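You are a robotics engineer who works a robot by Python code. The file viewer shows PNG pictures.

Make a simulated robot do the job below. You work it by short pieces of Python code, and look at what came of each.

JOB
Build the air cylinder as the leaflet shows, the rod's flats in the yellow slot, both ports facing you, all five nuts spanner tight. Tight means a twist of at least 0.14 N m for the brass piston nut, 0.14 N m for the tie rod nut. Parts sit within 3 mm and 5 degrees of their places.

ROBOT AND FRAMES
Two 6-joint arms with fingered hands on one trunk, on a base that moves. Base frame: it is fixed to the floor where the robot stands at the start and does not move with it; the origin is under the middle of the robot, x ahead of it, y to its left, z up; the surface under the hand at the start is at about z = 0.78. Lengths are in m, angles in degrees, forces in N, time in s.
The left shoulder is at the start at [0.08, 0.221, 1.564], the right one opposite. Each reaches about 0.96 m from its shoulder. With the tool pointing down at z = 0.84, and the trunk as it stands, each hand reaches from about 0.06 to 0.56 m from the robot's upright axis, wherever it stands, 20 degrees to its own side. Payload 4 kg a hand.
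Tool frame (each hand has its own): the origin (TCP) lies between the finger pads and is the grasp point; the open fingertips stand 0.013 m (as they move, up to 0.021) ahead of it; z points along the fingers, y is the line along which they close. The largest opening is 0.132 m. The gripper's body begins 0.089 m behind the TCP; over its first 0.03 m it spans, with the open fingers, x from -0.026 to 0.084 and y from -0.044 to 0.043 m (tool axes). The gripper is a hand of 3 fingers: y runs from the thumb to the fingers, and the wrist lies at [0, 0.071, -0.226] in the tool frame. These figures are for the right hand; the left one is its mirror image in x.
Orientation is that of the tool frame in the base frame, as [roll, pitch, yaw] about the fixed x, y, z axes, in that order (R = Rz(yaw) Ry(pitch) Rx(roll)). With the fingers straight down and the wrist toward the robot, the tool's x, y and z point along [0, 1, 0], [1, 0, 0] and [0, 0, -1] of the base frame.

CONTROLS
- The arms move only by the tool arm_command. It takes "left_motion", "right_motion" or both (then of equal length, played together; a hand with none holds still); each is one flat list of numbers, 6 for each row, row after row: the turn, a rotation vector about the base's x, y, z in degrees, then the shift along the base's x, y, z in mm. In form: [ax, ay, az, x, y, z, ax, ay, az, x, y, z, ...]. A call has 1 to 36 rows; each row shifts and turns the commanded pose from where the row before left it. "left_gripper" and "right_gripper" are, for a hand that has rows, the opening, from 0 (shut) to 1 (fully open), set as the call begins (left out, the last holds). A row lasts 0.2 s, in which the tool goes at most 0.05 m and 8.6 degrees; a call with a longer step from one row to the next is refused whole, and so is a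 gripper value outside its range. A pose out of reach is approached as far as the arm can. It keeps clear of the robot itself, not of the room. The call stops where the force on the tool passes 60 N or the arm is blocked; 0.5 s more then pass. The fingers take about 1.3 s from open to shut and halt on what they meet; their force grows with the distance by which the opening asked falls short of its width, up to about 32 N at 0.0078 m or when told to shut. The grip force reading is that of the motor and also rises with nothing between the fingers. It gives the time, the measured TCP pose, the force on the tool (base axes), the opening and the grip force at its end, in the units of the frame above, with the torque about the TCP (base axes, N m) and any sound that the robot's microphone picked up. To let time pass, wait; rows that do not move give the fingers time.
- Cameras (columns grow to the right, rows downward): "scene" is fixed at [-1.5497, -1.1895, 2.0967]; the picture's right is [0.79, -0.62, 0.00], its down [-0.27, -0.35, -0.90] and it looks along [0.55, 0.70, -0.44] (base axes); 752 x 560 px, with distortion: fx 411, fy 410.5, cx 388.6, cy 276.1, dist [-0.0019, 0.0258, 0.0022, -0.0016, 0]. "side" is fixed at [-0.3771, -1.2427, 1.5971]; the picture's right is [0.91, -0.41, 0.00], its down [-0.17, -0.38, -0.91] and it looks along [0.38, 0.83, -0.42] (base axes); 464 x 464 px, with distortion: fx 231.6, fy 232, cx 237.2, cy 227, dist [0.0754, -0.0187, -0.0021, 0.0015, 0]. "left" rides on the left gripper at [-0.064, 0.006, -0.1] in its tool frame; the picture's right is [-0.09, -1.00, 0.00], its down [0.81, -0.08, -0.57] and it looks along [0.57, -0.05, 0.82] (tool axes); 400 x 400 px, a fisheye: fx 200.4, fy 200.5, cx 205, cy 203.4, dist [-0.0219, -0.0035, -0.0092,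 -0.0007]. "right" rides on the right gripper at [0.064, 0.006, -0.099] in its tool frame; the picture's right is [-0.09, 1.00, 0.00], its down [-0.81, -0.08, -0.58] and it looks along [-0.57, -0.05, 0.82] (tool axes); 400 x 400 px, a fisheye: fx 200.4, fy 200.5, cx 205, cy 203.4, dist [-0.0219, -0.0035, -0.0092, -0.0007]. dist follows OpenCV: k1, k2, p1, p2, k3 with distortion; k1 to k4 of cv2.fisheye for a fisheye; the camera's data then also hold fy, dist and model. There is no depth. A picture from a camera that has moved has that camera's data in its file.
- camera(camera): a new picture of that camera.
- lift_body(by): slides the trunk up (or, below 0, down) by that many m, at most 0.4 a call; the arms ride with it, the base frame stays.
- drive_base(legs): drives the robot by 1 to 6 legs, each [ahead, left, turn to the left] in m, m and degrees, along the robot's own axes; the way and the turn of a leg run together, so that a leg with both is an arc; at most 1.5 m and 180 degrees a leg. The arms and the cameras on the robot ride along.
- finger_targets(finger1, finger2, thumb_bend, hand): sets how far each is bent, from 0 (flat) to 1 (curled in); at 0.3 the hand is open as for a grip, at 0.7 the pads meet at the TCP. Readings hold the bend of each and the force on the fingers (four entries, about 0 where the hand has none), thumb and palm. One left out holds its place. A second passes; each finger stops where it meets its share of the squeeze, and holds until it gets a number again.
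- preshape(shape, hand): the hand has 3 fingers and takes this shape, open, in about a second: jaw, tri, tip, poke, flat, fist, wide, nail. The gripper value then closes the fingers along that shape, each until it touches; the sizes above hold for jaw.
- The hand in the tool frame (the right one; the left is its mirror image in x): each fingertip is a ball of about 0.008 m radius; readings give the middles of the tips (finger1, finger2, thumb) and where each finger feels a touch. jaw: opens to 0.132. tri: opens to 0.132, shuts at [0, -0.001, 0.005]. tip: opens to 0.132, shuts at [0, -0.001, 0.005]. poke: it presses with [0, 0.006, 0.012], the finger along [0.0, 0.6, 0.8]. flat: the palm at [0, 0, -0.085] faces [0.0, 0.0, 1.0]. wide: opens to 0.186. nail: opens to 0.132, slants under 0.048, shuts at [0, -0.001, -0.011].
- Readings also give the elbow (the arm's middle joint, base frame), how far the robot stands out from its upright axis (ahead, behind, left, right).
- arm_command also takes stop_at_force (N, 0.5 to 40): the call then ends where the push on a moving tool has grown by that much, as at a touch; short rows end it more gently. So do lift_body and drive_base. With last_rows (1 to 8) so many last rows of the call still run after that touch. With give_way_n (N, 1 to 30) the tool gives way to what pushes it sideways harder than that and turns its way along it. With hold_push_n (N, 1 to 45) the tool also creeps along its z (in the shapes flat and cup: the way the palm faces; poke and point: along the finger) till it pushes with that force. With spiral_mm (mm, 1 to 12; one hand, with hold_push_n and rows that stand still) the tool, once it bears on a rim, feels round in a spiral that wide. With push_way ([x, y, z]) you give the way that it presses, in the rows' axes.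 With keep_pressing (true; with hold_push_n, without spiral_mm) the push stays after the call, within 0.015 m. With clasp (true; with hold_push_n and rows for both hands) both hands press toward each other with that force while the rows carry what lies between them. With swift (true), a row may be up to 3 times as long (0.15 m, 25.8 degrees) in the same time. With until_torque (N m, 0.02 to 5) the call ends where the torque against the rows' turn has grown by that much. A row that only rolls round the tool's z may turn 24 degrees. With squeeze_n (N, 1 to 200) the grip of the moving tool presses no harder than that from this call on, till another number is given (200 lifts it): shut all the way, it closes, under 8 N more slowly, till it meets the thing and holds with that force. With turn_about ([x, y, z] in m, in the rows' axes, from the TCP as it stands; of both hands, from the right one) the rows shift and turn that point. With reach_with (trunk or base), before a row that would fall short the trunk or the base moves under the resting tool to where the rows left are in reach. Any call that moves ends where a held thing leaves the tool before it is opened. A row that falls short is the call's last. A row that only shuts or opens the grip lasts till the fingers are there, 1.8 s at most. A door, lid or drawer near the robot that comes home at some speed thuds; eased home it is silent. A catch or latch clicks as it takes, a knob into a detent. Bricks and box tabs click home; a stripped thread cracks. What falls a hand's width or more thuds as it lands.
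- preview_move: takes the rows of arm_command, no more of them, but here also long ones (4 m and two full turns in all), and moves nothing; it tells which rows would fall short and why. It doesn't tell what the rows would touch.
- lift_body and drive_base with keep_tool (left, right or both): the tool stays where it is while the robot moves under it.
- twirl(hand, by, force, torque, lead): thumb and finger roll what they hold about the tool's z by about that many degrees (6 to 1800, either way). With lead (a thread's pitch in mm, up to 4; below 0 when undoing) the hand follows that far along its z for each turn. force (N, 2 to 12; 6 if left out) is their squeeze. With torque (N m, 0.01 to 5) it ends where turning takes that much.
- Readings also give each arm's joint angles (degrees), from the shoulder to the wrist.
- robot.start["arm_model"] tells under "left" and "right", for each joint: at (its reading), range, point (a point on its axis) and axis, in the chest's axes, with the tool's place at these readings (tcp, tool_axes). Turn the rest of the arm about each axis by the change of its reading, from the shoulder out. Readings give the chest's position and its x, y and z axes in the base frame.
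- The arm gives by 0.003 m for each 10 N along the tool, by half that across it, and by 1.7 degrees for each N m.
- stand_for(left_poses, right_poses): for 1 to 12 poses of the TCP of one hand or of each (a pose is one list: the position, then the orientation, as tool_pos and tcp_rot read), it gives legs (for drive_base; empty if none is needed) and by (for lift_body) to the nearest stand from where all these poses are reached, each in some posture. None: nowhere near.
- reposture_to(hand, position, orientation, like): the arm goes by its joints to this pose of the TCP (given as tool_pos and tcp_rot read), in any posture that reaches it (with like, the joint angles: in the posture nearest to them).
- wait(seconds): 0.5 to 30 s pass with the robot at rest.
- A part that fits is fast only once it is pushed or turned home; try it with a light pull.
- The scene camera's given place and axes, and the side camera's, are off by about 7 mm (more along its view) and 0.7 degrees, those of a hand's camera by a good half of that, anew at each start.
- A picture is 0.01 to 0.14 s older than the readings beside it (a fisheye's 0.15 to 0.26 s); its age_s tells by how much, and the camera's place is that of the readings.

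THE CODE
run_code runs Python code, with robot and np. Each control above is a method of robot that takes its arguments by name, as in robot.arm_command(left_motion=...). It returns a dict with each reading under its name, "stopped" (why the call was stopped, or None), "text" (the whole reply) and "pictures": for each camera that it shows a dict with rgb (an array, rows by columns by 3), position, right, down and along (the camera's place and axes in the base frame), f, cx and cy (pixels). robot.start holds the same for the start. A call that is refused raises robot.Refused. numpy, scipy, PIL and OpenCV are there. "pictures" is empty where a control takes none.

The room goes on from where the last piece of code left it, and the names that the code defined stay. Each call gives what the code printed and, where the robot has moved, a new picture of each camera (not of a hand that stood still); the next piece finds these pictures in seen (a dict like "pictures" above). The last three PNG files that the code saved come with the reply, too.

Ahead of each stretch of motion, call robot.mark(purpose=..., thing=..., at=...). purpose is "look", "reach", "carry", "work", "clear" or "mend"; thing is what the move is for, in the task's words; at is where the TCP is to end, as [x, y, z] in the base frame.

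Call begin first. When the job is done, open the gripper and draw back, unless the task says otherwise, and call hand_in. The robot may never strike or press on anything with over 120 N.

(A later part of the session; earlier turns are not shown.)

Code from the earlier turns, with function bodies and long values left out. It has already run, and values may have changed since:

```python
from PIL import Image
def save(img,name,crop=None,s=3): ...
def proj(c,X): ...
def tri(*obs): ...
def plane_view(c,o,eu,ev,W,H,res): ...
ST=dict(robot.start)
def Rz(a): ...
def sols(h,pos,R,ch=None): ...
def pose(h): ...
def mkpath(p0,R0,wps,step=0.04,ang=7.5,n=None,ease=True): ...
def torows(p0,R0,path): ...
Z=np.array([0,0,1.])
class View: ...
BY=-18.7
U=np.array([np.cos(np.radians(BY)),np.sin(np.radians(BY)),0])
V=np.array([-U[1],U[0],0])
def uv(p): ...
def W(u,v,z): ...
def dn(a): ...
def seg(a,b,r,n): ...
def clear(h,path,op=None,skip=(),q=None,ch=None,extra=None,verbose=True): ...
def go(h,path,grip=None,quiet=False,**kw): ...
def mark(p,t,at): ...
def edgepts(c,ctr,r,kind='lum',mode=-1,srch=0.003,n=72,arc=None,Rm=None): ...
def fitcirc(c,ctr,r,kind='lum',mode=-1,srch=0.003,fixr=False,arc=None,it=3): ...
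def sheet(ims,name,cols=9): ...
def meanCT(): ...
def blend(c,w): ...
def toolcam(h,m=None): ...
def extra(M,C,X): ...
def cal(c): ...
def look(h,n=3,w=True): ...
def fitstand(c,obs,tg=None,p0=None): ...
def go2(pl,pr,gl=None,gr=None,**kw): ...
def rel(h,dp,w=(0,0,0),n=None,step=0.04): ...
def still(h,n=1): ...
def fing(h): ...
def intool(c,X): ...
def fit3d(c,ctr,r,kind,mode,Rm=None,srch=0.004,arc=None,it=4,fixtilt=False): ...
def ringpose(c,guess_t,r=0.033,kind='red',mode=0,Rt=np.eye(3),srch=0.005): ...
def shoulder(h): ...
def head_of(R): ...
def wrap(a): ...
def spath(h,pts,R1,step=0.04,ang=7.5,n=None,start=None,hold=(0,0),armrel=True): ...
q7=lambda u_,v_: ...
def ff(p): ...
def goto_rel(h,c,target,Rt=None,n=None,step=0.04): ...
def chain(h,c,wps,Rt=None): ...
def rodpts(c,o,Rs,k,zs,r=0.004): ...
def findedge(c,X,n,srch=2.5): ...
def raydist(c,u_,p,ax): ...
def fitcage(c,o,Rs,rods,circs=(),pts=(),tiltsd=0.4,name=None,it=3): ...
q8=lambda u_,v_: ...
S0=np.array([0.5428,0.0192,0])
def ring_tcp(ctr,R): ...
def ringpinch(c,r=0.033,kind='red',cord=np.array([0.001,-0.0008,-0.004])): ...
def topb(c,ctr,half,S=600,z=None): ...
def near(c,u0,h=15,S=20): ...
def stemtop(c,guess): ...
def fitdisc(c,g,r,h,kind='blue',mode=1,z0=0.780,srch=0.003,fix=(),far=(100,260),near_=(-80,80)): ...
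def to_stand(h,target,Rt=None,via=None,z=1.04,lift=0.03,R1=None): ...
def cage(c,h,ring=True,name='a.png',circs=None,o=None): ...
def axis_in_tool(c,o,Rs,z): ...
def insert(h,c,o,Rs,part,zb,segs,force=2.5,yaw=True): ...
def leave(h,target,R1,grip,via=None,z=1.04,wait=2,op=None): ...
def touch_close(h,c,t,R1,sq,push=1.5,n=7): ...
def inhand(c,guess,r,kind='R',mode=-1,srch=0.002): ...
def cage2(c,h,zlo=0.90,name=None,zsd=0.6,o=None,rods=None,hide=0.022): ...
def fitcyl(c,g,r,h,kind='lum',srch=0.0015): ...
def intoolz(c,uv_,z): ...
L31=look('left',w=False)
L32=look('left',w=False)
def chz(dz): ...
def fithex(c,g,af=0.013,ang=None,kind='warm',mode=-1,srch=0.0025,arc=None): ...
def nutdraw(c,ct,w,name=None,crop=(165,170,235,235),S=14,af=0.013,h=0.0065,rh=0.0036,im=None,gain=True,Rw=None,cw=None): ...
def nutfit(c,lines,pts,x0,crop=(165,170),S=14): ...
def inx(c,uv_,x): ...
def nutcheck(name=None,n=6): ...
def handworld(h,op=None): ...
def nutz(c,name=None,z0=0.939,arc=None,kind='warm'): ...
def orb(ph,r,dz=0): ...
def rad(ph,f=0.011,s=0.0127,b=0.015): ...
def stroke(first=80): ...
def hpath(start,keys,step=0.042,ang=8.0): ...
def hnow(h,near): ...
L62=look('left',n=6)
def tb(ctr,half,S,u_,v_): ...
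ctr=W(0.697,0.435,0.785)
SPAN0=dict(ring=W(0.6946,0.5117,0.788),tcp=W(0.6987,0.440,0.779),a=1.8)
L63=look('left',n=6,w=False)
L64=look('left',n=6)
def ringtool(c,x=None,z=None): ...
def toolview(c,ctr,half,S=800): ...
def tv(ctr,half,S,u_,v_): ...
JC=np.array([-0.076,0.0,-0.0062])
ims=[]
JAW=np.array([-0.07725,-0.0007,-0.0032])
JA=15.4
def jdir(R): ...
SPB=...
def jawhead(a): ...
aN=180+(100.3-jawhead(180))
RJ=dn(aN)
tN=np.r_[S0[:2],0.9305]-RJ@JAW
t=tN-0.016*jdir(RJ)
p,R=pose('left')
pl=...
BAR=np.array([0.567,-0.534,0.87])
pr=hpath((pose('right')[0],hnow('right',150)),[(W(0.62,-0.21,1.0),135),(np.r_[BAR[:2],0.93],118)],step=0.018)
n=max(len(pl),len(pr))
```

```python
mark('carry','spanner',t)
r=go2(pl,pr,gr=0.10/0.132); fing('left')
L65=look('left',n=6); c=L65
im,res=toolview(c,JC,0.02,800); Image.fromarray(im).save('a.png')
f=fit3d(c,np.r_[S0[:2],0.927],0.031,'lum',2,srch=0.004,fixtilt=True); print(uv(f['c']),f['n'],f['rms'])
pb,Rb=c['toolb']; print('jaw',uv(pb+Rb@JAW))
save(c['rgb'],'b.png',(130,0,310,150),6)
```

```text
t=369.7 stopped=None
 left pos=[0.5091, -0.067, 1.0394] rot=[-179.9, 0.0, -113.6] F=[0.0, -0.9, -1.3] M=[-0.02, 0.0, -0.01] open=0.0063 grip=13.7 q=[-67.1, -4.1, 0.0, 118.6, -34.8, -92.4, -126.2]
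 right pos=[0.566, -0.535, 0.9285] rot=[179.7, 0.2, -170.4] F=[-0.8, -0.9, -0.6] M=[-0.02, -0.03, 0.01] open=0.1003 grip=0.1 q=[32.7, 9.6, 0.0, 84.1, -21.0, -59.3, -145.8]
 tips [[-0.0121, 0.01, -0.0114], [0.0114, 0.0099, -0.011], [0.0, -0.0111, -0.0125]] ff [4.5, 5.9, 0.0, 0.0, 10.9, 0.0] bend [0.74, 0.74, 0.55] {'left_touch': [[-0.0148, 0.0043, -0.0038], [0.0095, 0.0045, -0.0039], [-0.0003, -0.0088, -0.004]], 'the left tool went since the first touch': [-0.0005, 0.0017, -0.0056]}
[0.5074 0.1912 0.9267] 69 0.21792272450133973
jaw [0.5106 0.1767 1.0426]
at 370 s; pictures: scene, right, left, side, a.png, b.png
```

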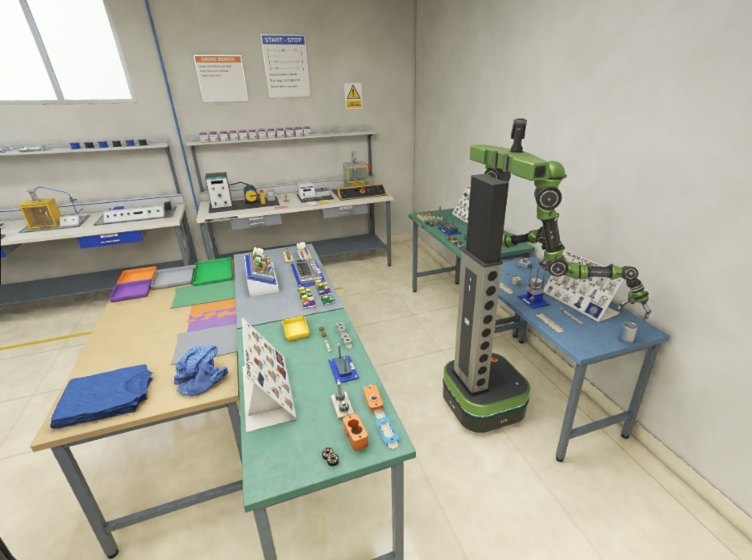

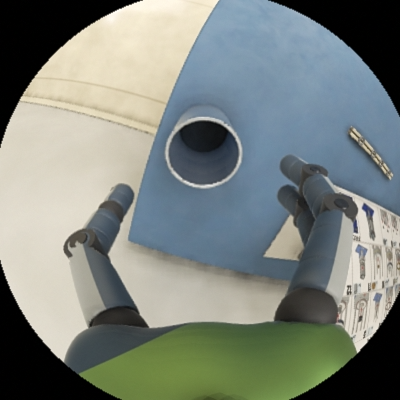

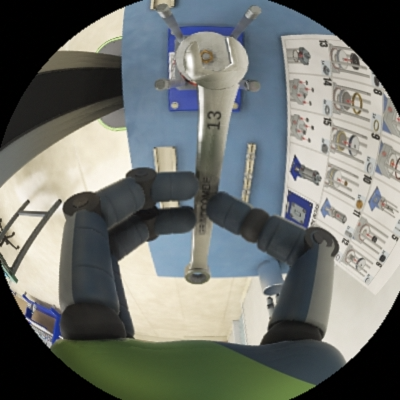

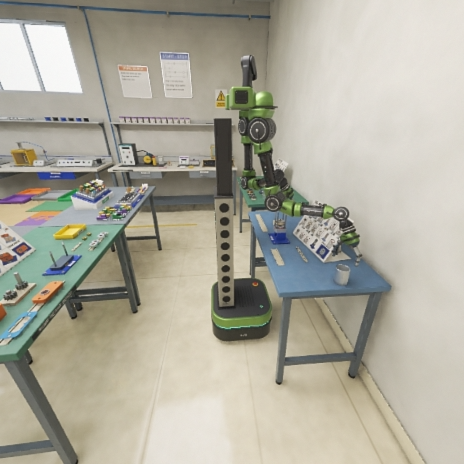

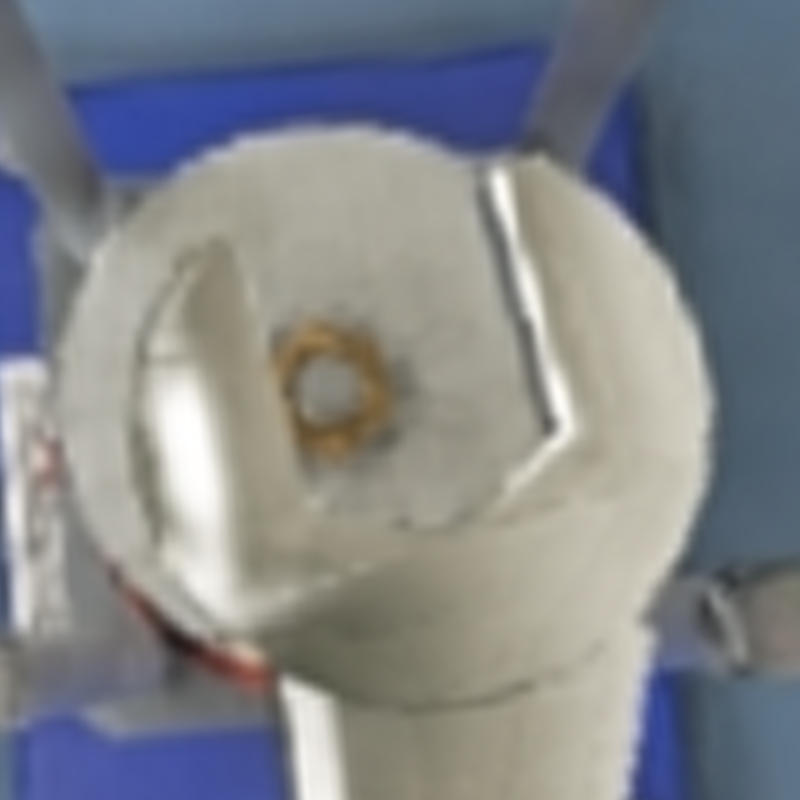

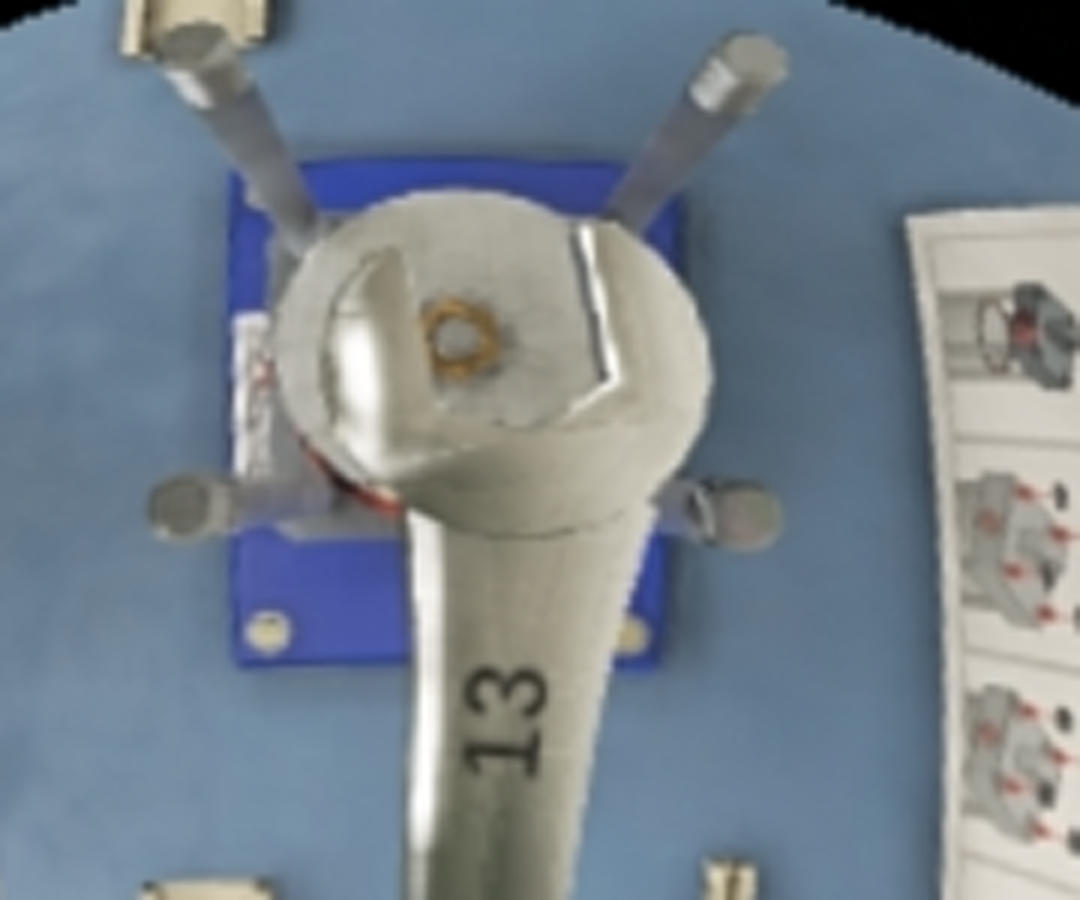

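```python
c=L65; p,R=pose('left'); pb,Rb=c['toolb']
tgt=np.r_[f['c'][:2],0]-0.016*jdir(Rb); d=tgt-(pb+Rb@JAW); d[2]=0
mark('carry','spanner',np.r_[(p+d)[:2],0.929])
r=go('left',mkpath(p,R,[(np.r_[(p+d)[:2],0.945],R,0.02)]),quiet=True)
p,R=pose('left')
r=go('left',mkpath(p,R,[(np.r_[p[:2],0.929],R,0.004)]),stop_at_force=3)
L66=look('left',n=6); c=L66
def jawview(c,name='a.png',zt=-0.0055,kind='warm',S=900,half=0.0225,ctr=None,zn=0.9338,g=None):
    pb,Rb=c['toolb']; ctr=np.array([-0.083,0,zt]) if ctr is None else ctr
    im,res=toolview(c,ctr,half,S); Image.fromarray(im).save(name); return ctr,half,S
jawview(c)
g,af,an,rms=fithex(c,np.r_[f['c'][:2],0.9338]); print(uv(g),af,(an-BY)%60,rms,intool(c,g))
pb,Rb=c['toolb']; jd=uv(jdir(Rb)); print('jaw',uv(pb+Rb@JAW),np.degrees(np.arctan2(jd[1],jd[0])))
```

```text
t=373.1 stopped=None
 left pos=[0.51, -0.0682, 0.9279] rot=[179.9, 0.1, -113.6] F=[0.2, -0.6, 0.3] M=[-0.01, 0.01, -0.02] open=0.0062 grip=14.1 q=[-67.0, -6.3, 0.0, 102.0, -35.7, -77.2, -115.5]
[0.5077 0.1913 0.9338] 0.012967114172493271 7.82248688763363 0.09033472914474228 [-0.0929  0.0042 -0.0059]
jaw [0.5113 0.1753 0.9311] 100.53051036140835
at 374 s; pictures: scene, left, side, a.png
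```

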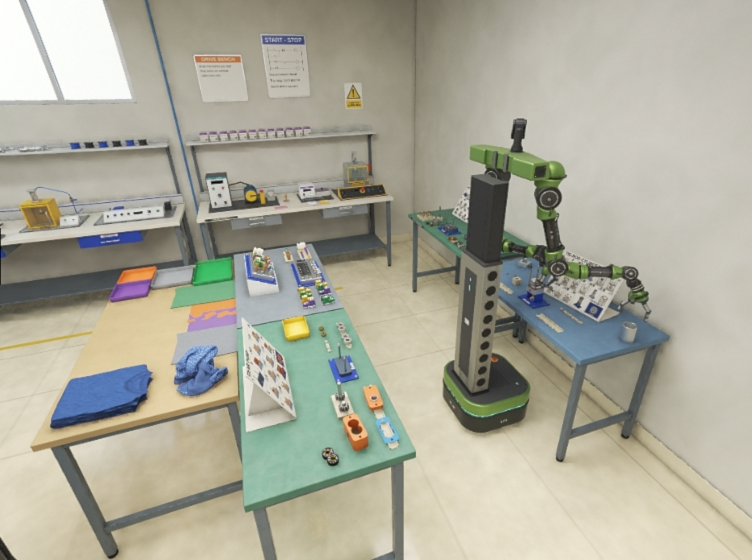

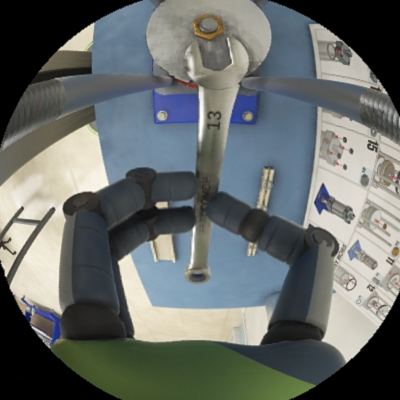

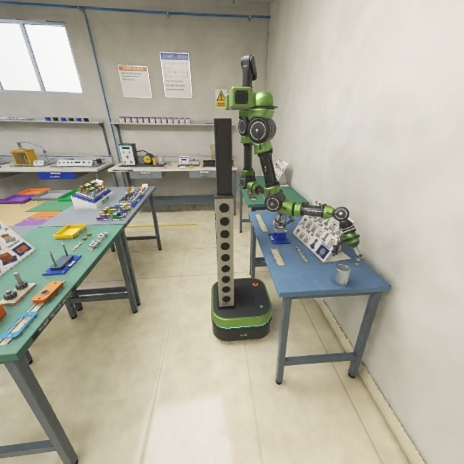

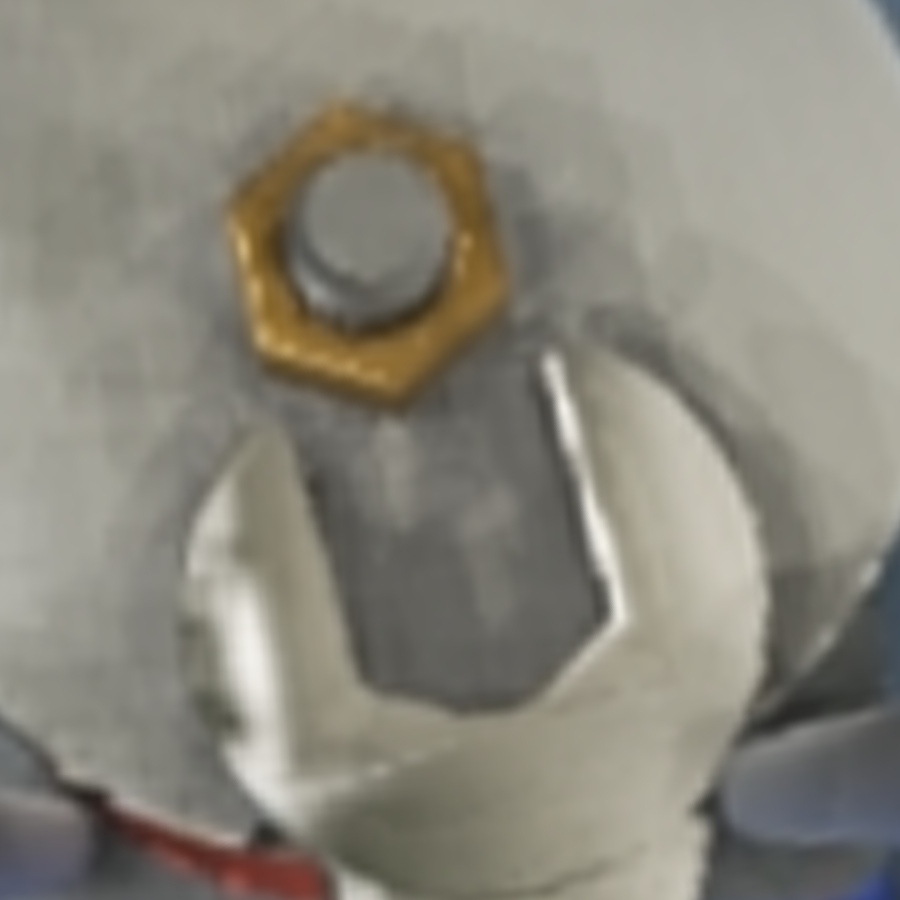

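```python
def engage(c,g,an,back=0.0135,over=0.0005,force=4,h='left',dz=0.0):
    "g: nut centre, an: base heading of a flat's normal, both in picture c"
    pb,Rb=c['toolb']; p,R=pose(h); jd=jdir(Rb); w=(an+90-np.degrees(np.arctan2(jd[1],jd[0]))+30)%60-30
    R1b=Rz(w)@Rb; R1=Rz(w)@R; d=g-(pb+R1b@JAW); d[2]=dz; j=jdir(R1b); j[2]=0
    print('turn',round(w,1),'move',uv(d))
    return go(h,mkpath(p,R,[(p+d-back*j,R1,0.003),(p+d+over*j,R1,0.002)],ang=3),stop_at_force=force)
mark('work','spanner on the brass piston nut',pose('left')[0]+0.016*jdir(pose('left')[1]))
r=engage(c,g,an)
L67=look('left',n=6); c=L67; jawview(c); print(uv(ST['left_mean force']),ST['left_moment'])
g,af,an,rms=fithex(c,g); print(uv(g),af,(an-BY)%60,rms,intool(c,g))
```

```text
turn -2.7 move [-0.0072  0.0164  0.    ]
t=376.0 stopped=None
 left pos=[0.5086, -0.0488, 0.9297] rot=[179.9, 0.2, -116.4] F=[-0.5, 0.1, -1.3] M=[-0.01, 0.01, 0.01] open=0.0061 grip=13.9 q=[-66.7, -9.6, 0.0, 105.2, -34.7, -75.4, -118.2]
[ 0.4891 -0.4468 -0.72  ] [-0.02, 0.03, -0.04]
[0.5075 0.1929 0.9338] 0.01295630407172001 7.658620599639519 0.05118219522822942 [-0.0777 -0.0007 -0.0047]
at 377 s; pictures: scene, left, side, a.png
```

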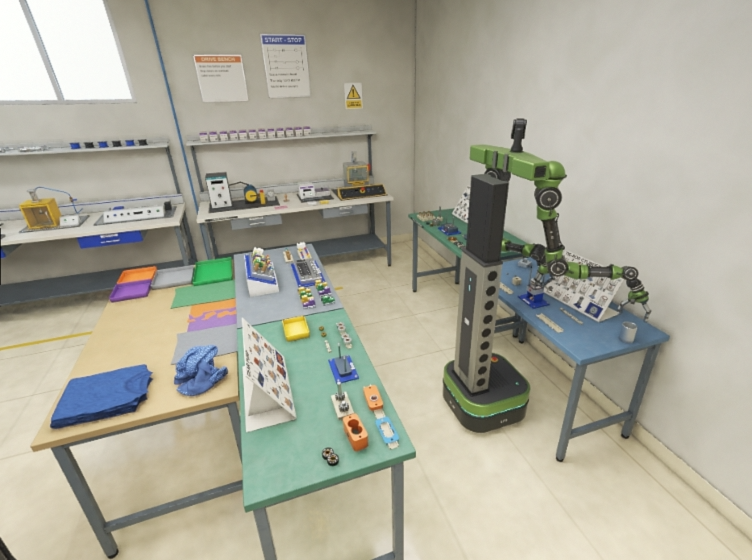

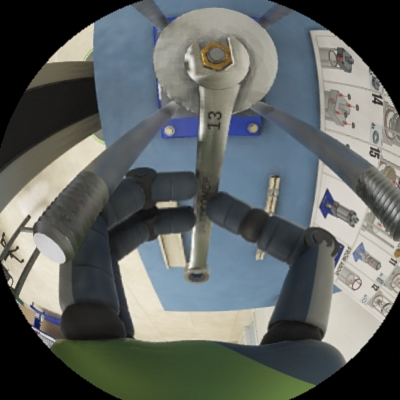

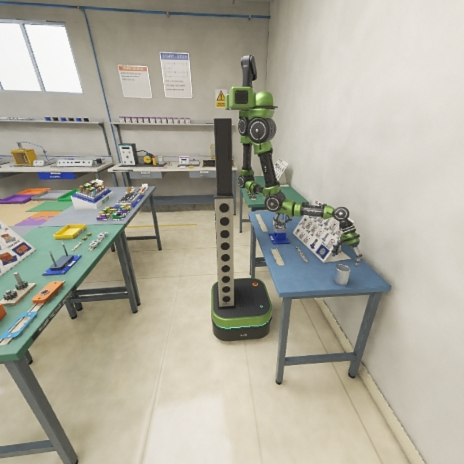

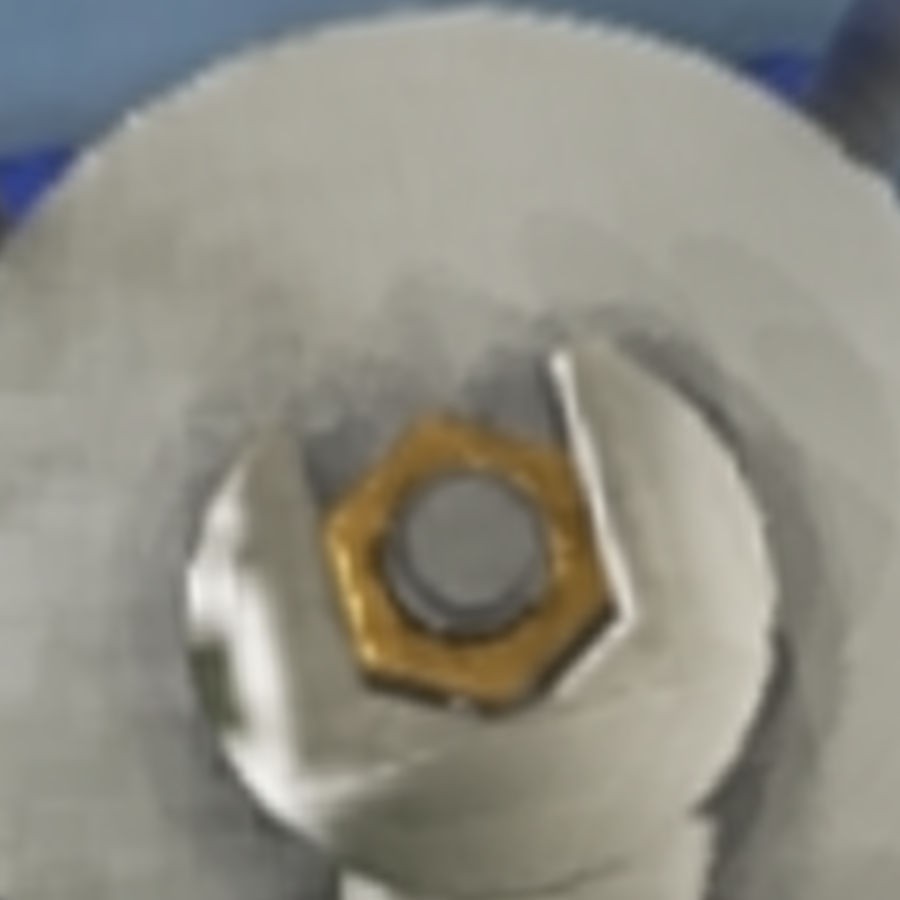

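```python
def twist(h,ax):
    p,R=pose(h); F=np.array(ST.get(h+'_mean force',ST[h+'_force'])); M=np.array(ST[h+'_moment']); return M[2]+np.cross(p-ax,F)[2]
def turnstep(h,ax,deg,dz=0.0,n=1):
    p,R=pose(h); P=[(ax+Rz(-deg*k/n)@(p-ax)+dz*k/n*Z,Rz(-deg*k/n)@R) for k in range(1,n+1)]
    return go(h,P+[P[-1]]*3,quiet=True)
p,R=pose('left'); AX=p+R@np.array([-0.0775,-0.0007,0]); tot=0
mark('work','brass piston nut, spanner tight',p)
for k,(deg,dz) in enumerate([(2.0,-0.0015),(1.5,0),(1.5,0),(1.5,0)]):
    r=turnstep('left',AX,deg,dz); tot+=deg; tq=twist('left',AX)
    print(tot,'twist %.3f'%tq,np.round(uv(ST['left_mean force']),1),ST['left_moment'],ST['left_finger forces'],r['stopped'])
    if tq>0.12: break
L68=look('left',n=4,w=False); c=L68; jawview(c)
g,af,an,rms=fithex(c,g); print(uv(g),af,(an-BY)%60,rms,intool(c,g))
```

```text
2.0 twist 0.050 [ 0.9 -0.7 -0.2] [0.03, 0.0, -0.03] [5.1, 4.2, 0.0, 0.1, 10.3, 0.0] None
3.5 twist 0.095 [ 0.9 -1.3 -0.4] [0.03, 0.03, 0.01] [5.5, 4.1, 0.1, 0.0, 10.6, 0.1] None
5.0 twist 0.161 [ 1.2 -1.2 -0.9] [0.01, 0.01, 0.05] [5.7, 5.0, 0.0, 0.0, 12.0, 0.1] None
[0.5077 0.1918 0.9338] 0.012915039631179896 5.921188481076314 0.049057358822858 [-0.0776 -0.0002 -0.0067]
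at 379 s; pictures: scene, left, side, a.png
```

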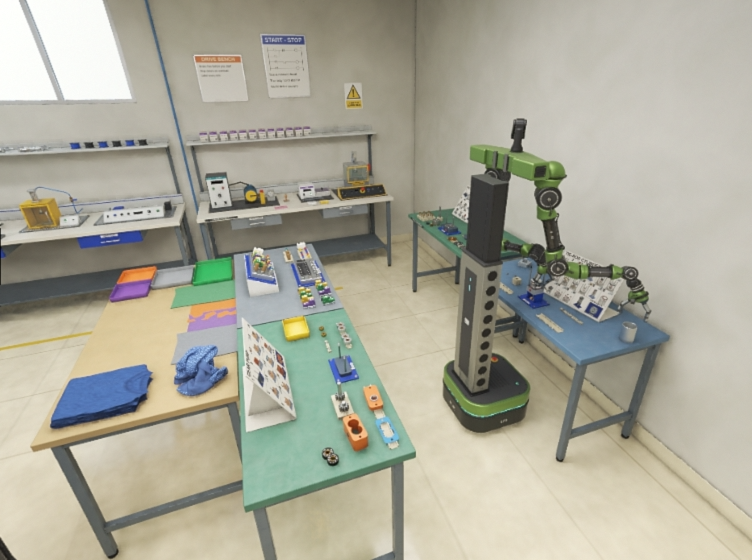

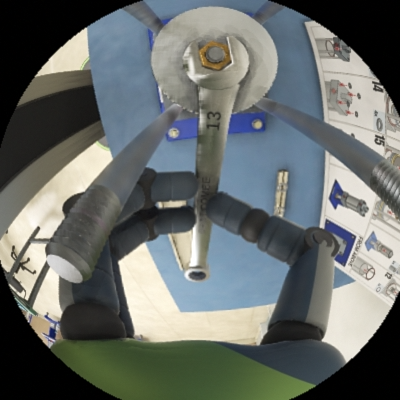

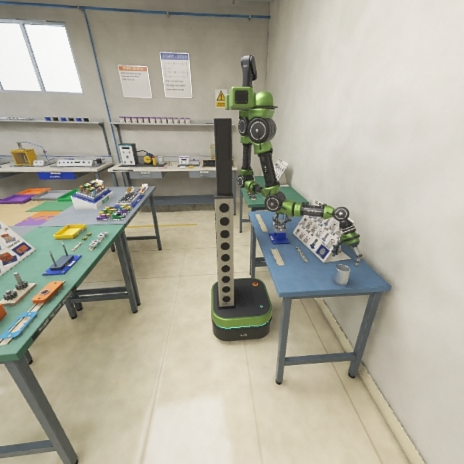

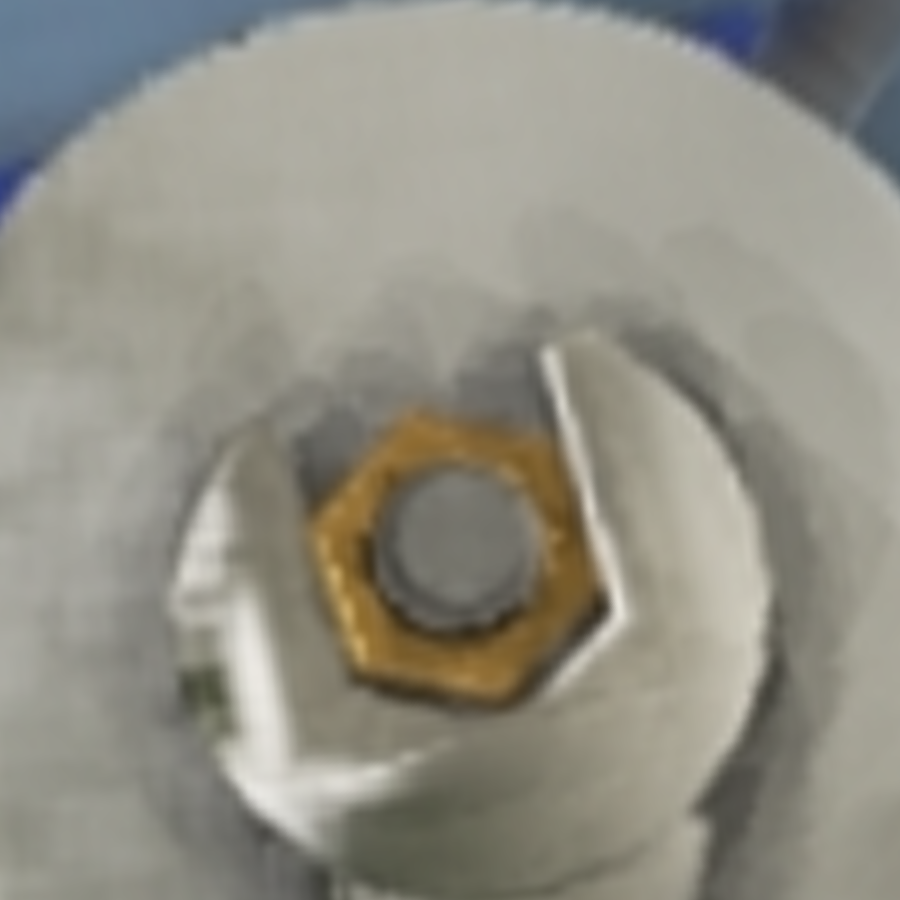

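```python
for k in range(6):
    r=turnstep('left',AX,1.3); tot+=1.3; tq=twist('left',AX)
    print(round(tot,1),'twist %.3f'%tq,np.round(uv(ST['left_mean force']),1),ST['left_moment'],ST['left_finger forces'],r['stopped'])
    if tq>0.28 or 'crack' in r['text']: break
L69=look('left',n=4); c=L69; jawview(c); print('twist %.3f'%twist('left',AX))
g,af,an,rms=fithex(c,g); print(uv(g),af,(an-BY)%60,rms,intool(c,g))
```

```text
6.3 twist 0.223 [ 1.6 -2.6 -0.7] [0.05, -0.02, 0.05] [5.7, 4.8, 0.0, 0.1, 12.6, 0.0] None
7.6 twist 0.345 [ 2.4 -2.1 -0.7] [0.0, 0.0, 0.12] [4.9, 4.9, 0.1, 0.0, 13.1, 0.0] None
twist 0.289
[0.507  0.1928 0.9338] 0.012867498316741078 3.0014754754053143 0.05549734477894441 [-0.0774  0.0002 -0.0067]
at 382 s; pictures: scene, left, side, a.png
```

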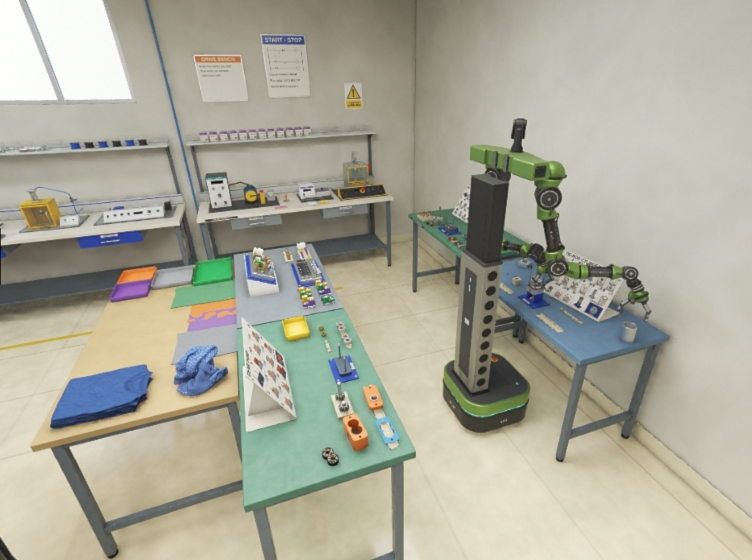

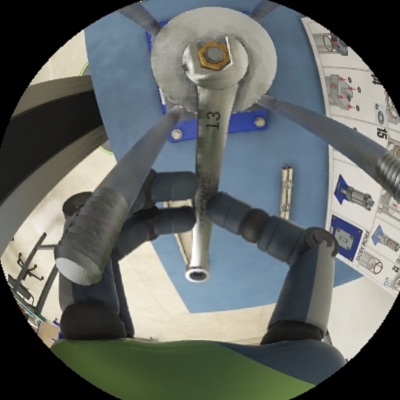

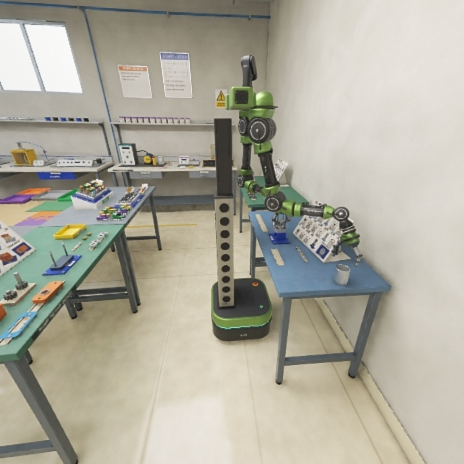

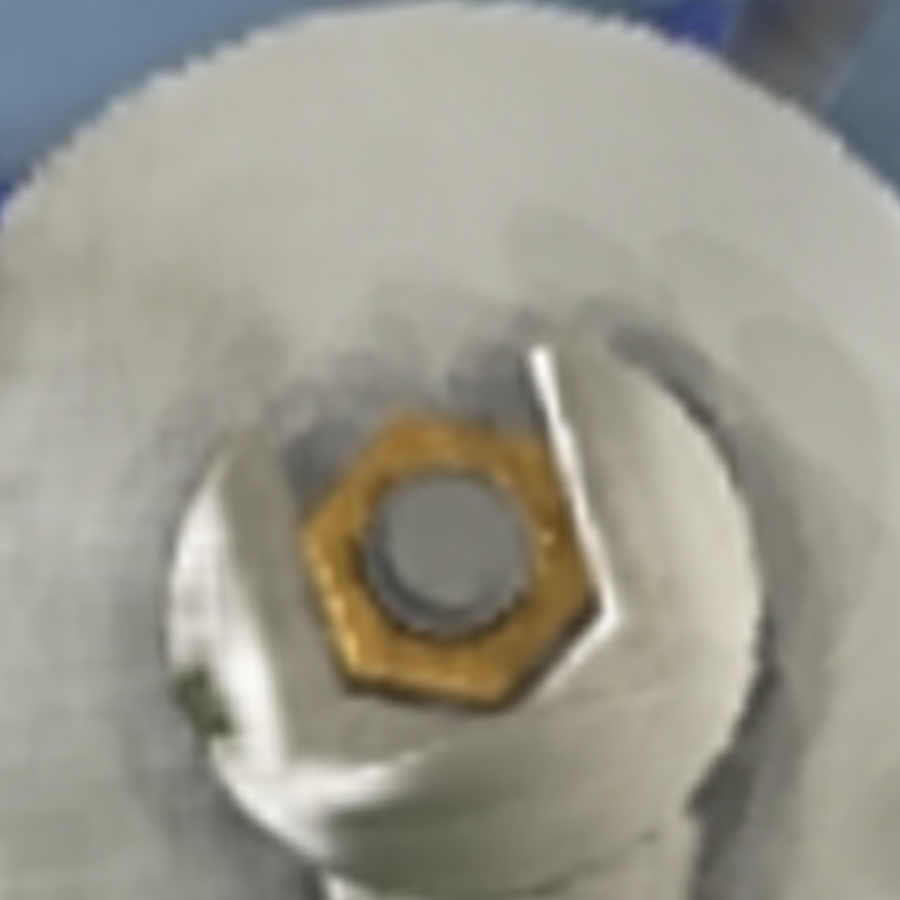

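```python
p,R=pose('left'); p1=AX+Rz(2.8)@(p-AX); R1=Rz(2.8)@R; j=jdir(R1); j[2]=0
p2=p1-0.016*j+0.001*Z
mark('clear','spanner',np.r_[p2[:2],1.04])
r=go('left',[(p1,R1),(p1,R1)]+mkpath(p1,R1,[(p2,R1,0.004)]),stop_at_force=8)
L70=look('left',n=4,w=False); c=L70; jawview(c)
g,af,an,rms=fithex(c,g); print(uv(g),af,(an-BY)%60,rms,intool(c,g))
```

```text
t=383.5 stopped=None
 left pos=[0.4981, -0.0621, 0.9282] rot=[179.8, 0.2, -121.3] F=[-0.9, -0.8, -0.7] M=[0.01, 0.02, 0.01] open=0.0061 grip=13.8 q=[-68.1, -8.6, 0.0, 104.2, -33.6, -73.4, -121.1]
[0.5073 0.1892 0.9338] 0.013084952592033516 5.80890760304797 0.058533441189436264 [-0.0902  0.0032 -0.0058]
at 383 s; pictures: scene, left, side, a.png
```

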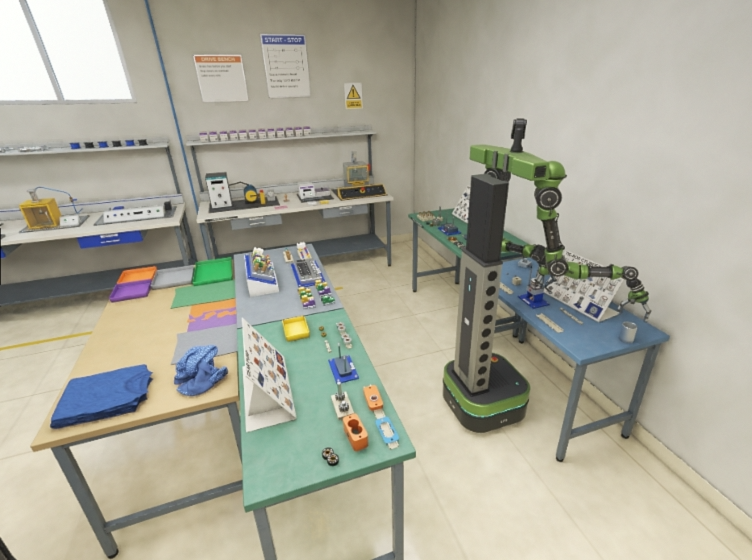

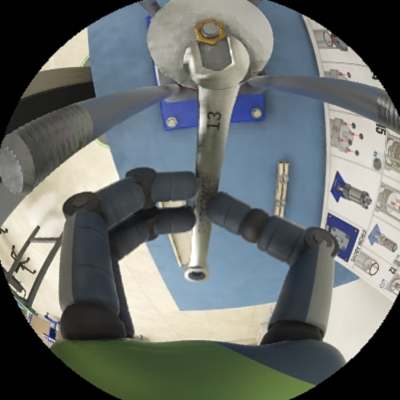

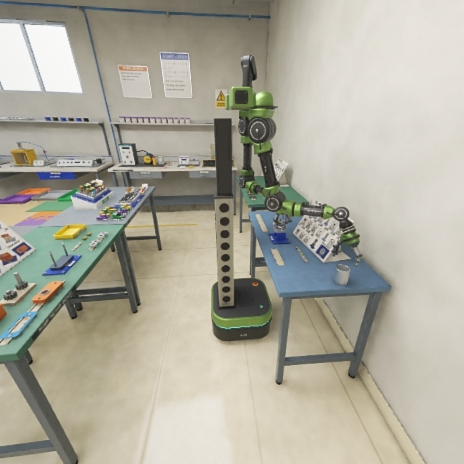

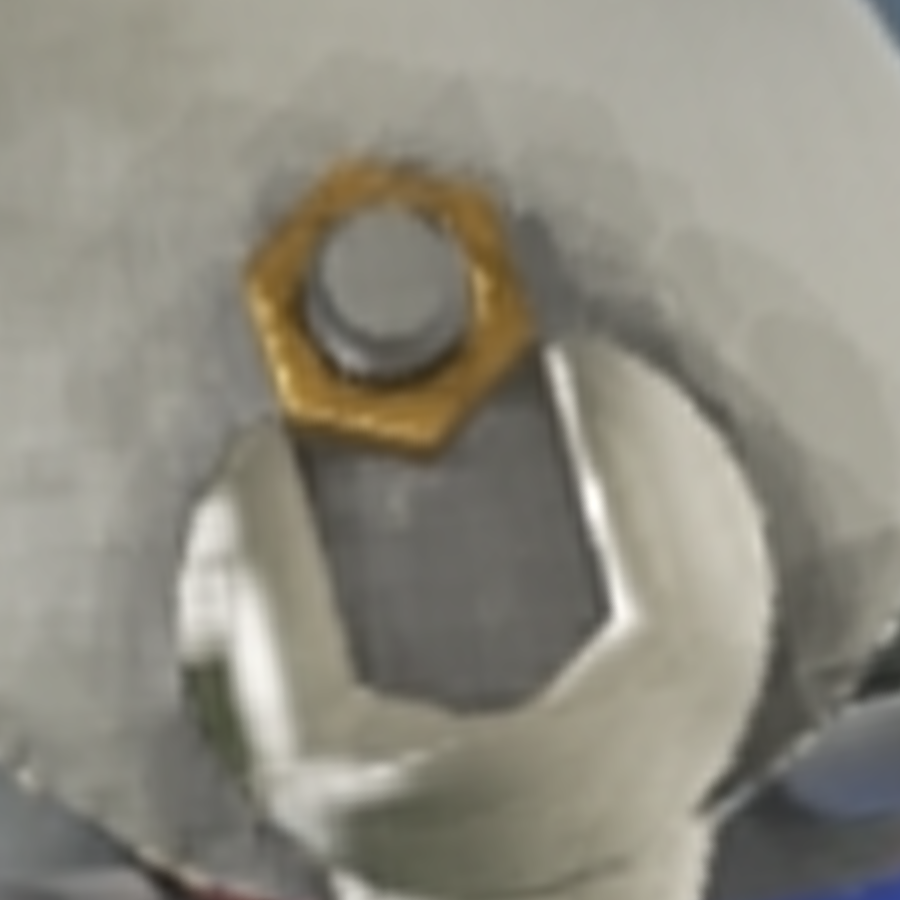

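```python
p,R=pose('left'); j=jdir(R); j[2]=0; p1=p-0.002*j+0.002*U
up=mkpath(p,R,[(p1+0.004*Z,R,0.005),(np.r_[p1[:2],1.04],R,0.025)])
r=go('left',up,quiet=True)
L71=look('left',n=4); c=L71
f=fit3d(c,np.r_[S0[:2],0.927],0.031,'lum',2,srch=0.004,fixtilt=True); print('piston',uv(f['c']),f['n'],f['rms']); save(c['rgb'],'b.png',(130,0,310,150),6)
t=SPAN0['tcp'].copy(); t[2]=0.79
p,R=pose('left')
pl=hpath((p,hnow('left',-190)),[(W(0.55,0.29,1.045),-155),(W(0.605,0.40,0.965),-122),(W(0.67,0.435,0.855),-85),(W(0.695,0.438,0.815),-30),(t,1.8)])
clear('left',pl,extra=SPB,op=0.01)
mark('carry','spanner',SPAN0['tcp'])
r=go('left',pl)
p,R=pose('left')
r=go('left',mkpath(p,R,[(np.r_[p[:2],0.775],R,0.003)]),stop_at_force=2.5)
```

```text
piston [0.5074 0.1925 0.9257] 72 0.1849656565505904
left 25 rows; ikerr 0.0 jump 8 margin 9 [   3   24    0   38   -1 -102   -1] {'table': (-0.008, 24), 'leaflet': (0.039, 17), 'cage': (0.01, 0), 'rod': (0.021, 14)}
t=391.2 stopped=None
 left pos=[0.8026, 0.1918, 0.7892] rot=[-179.5, 0.0, 73.2] F=[0.8, -0.9, -1.3] M=[0.06, 0.01, -0.01] open=0.0061 grip=13.9 q=[2.7, 22.9, 0.0, 40.2, -0.4, -103.4, -0.6]
t=392.8 stopped=stopped in row 5 (left hand): the force on the tool changed by as much as was asked; the commanded pose now lies on the row's line, as far along as the tool got
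 left pos=[0.8028, 0.1901, 0.7796] rot=[-179.5, 0.0, 73.2] F=[0.0, 0.7, 0.6] M=[0.01, -0.01, 0.01] open=0.006 grip=13.9 q=[2.7, 25.0, 0.0, 34.8, -0.5, -100.1, -0.7]
['clock: 392.8', "left joints allow a turn about the tool's z of: [170.0, -170.0]", "stopped in row 5 (left hand): the force on the tool changed by as much as was asked; the commanded pose now lies on the row's line, as far along as the tool got"]
at 393 s; pictures: scene, left, side, b.png
```

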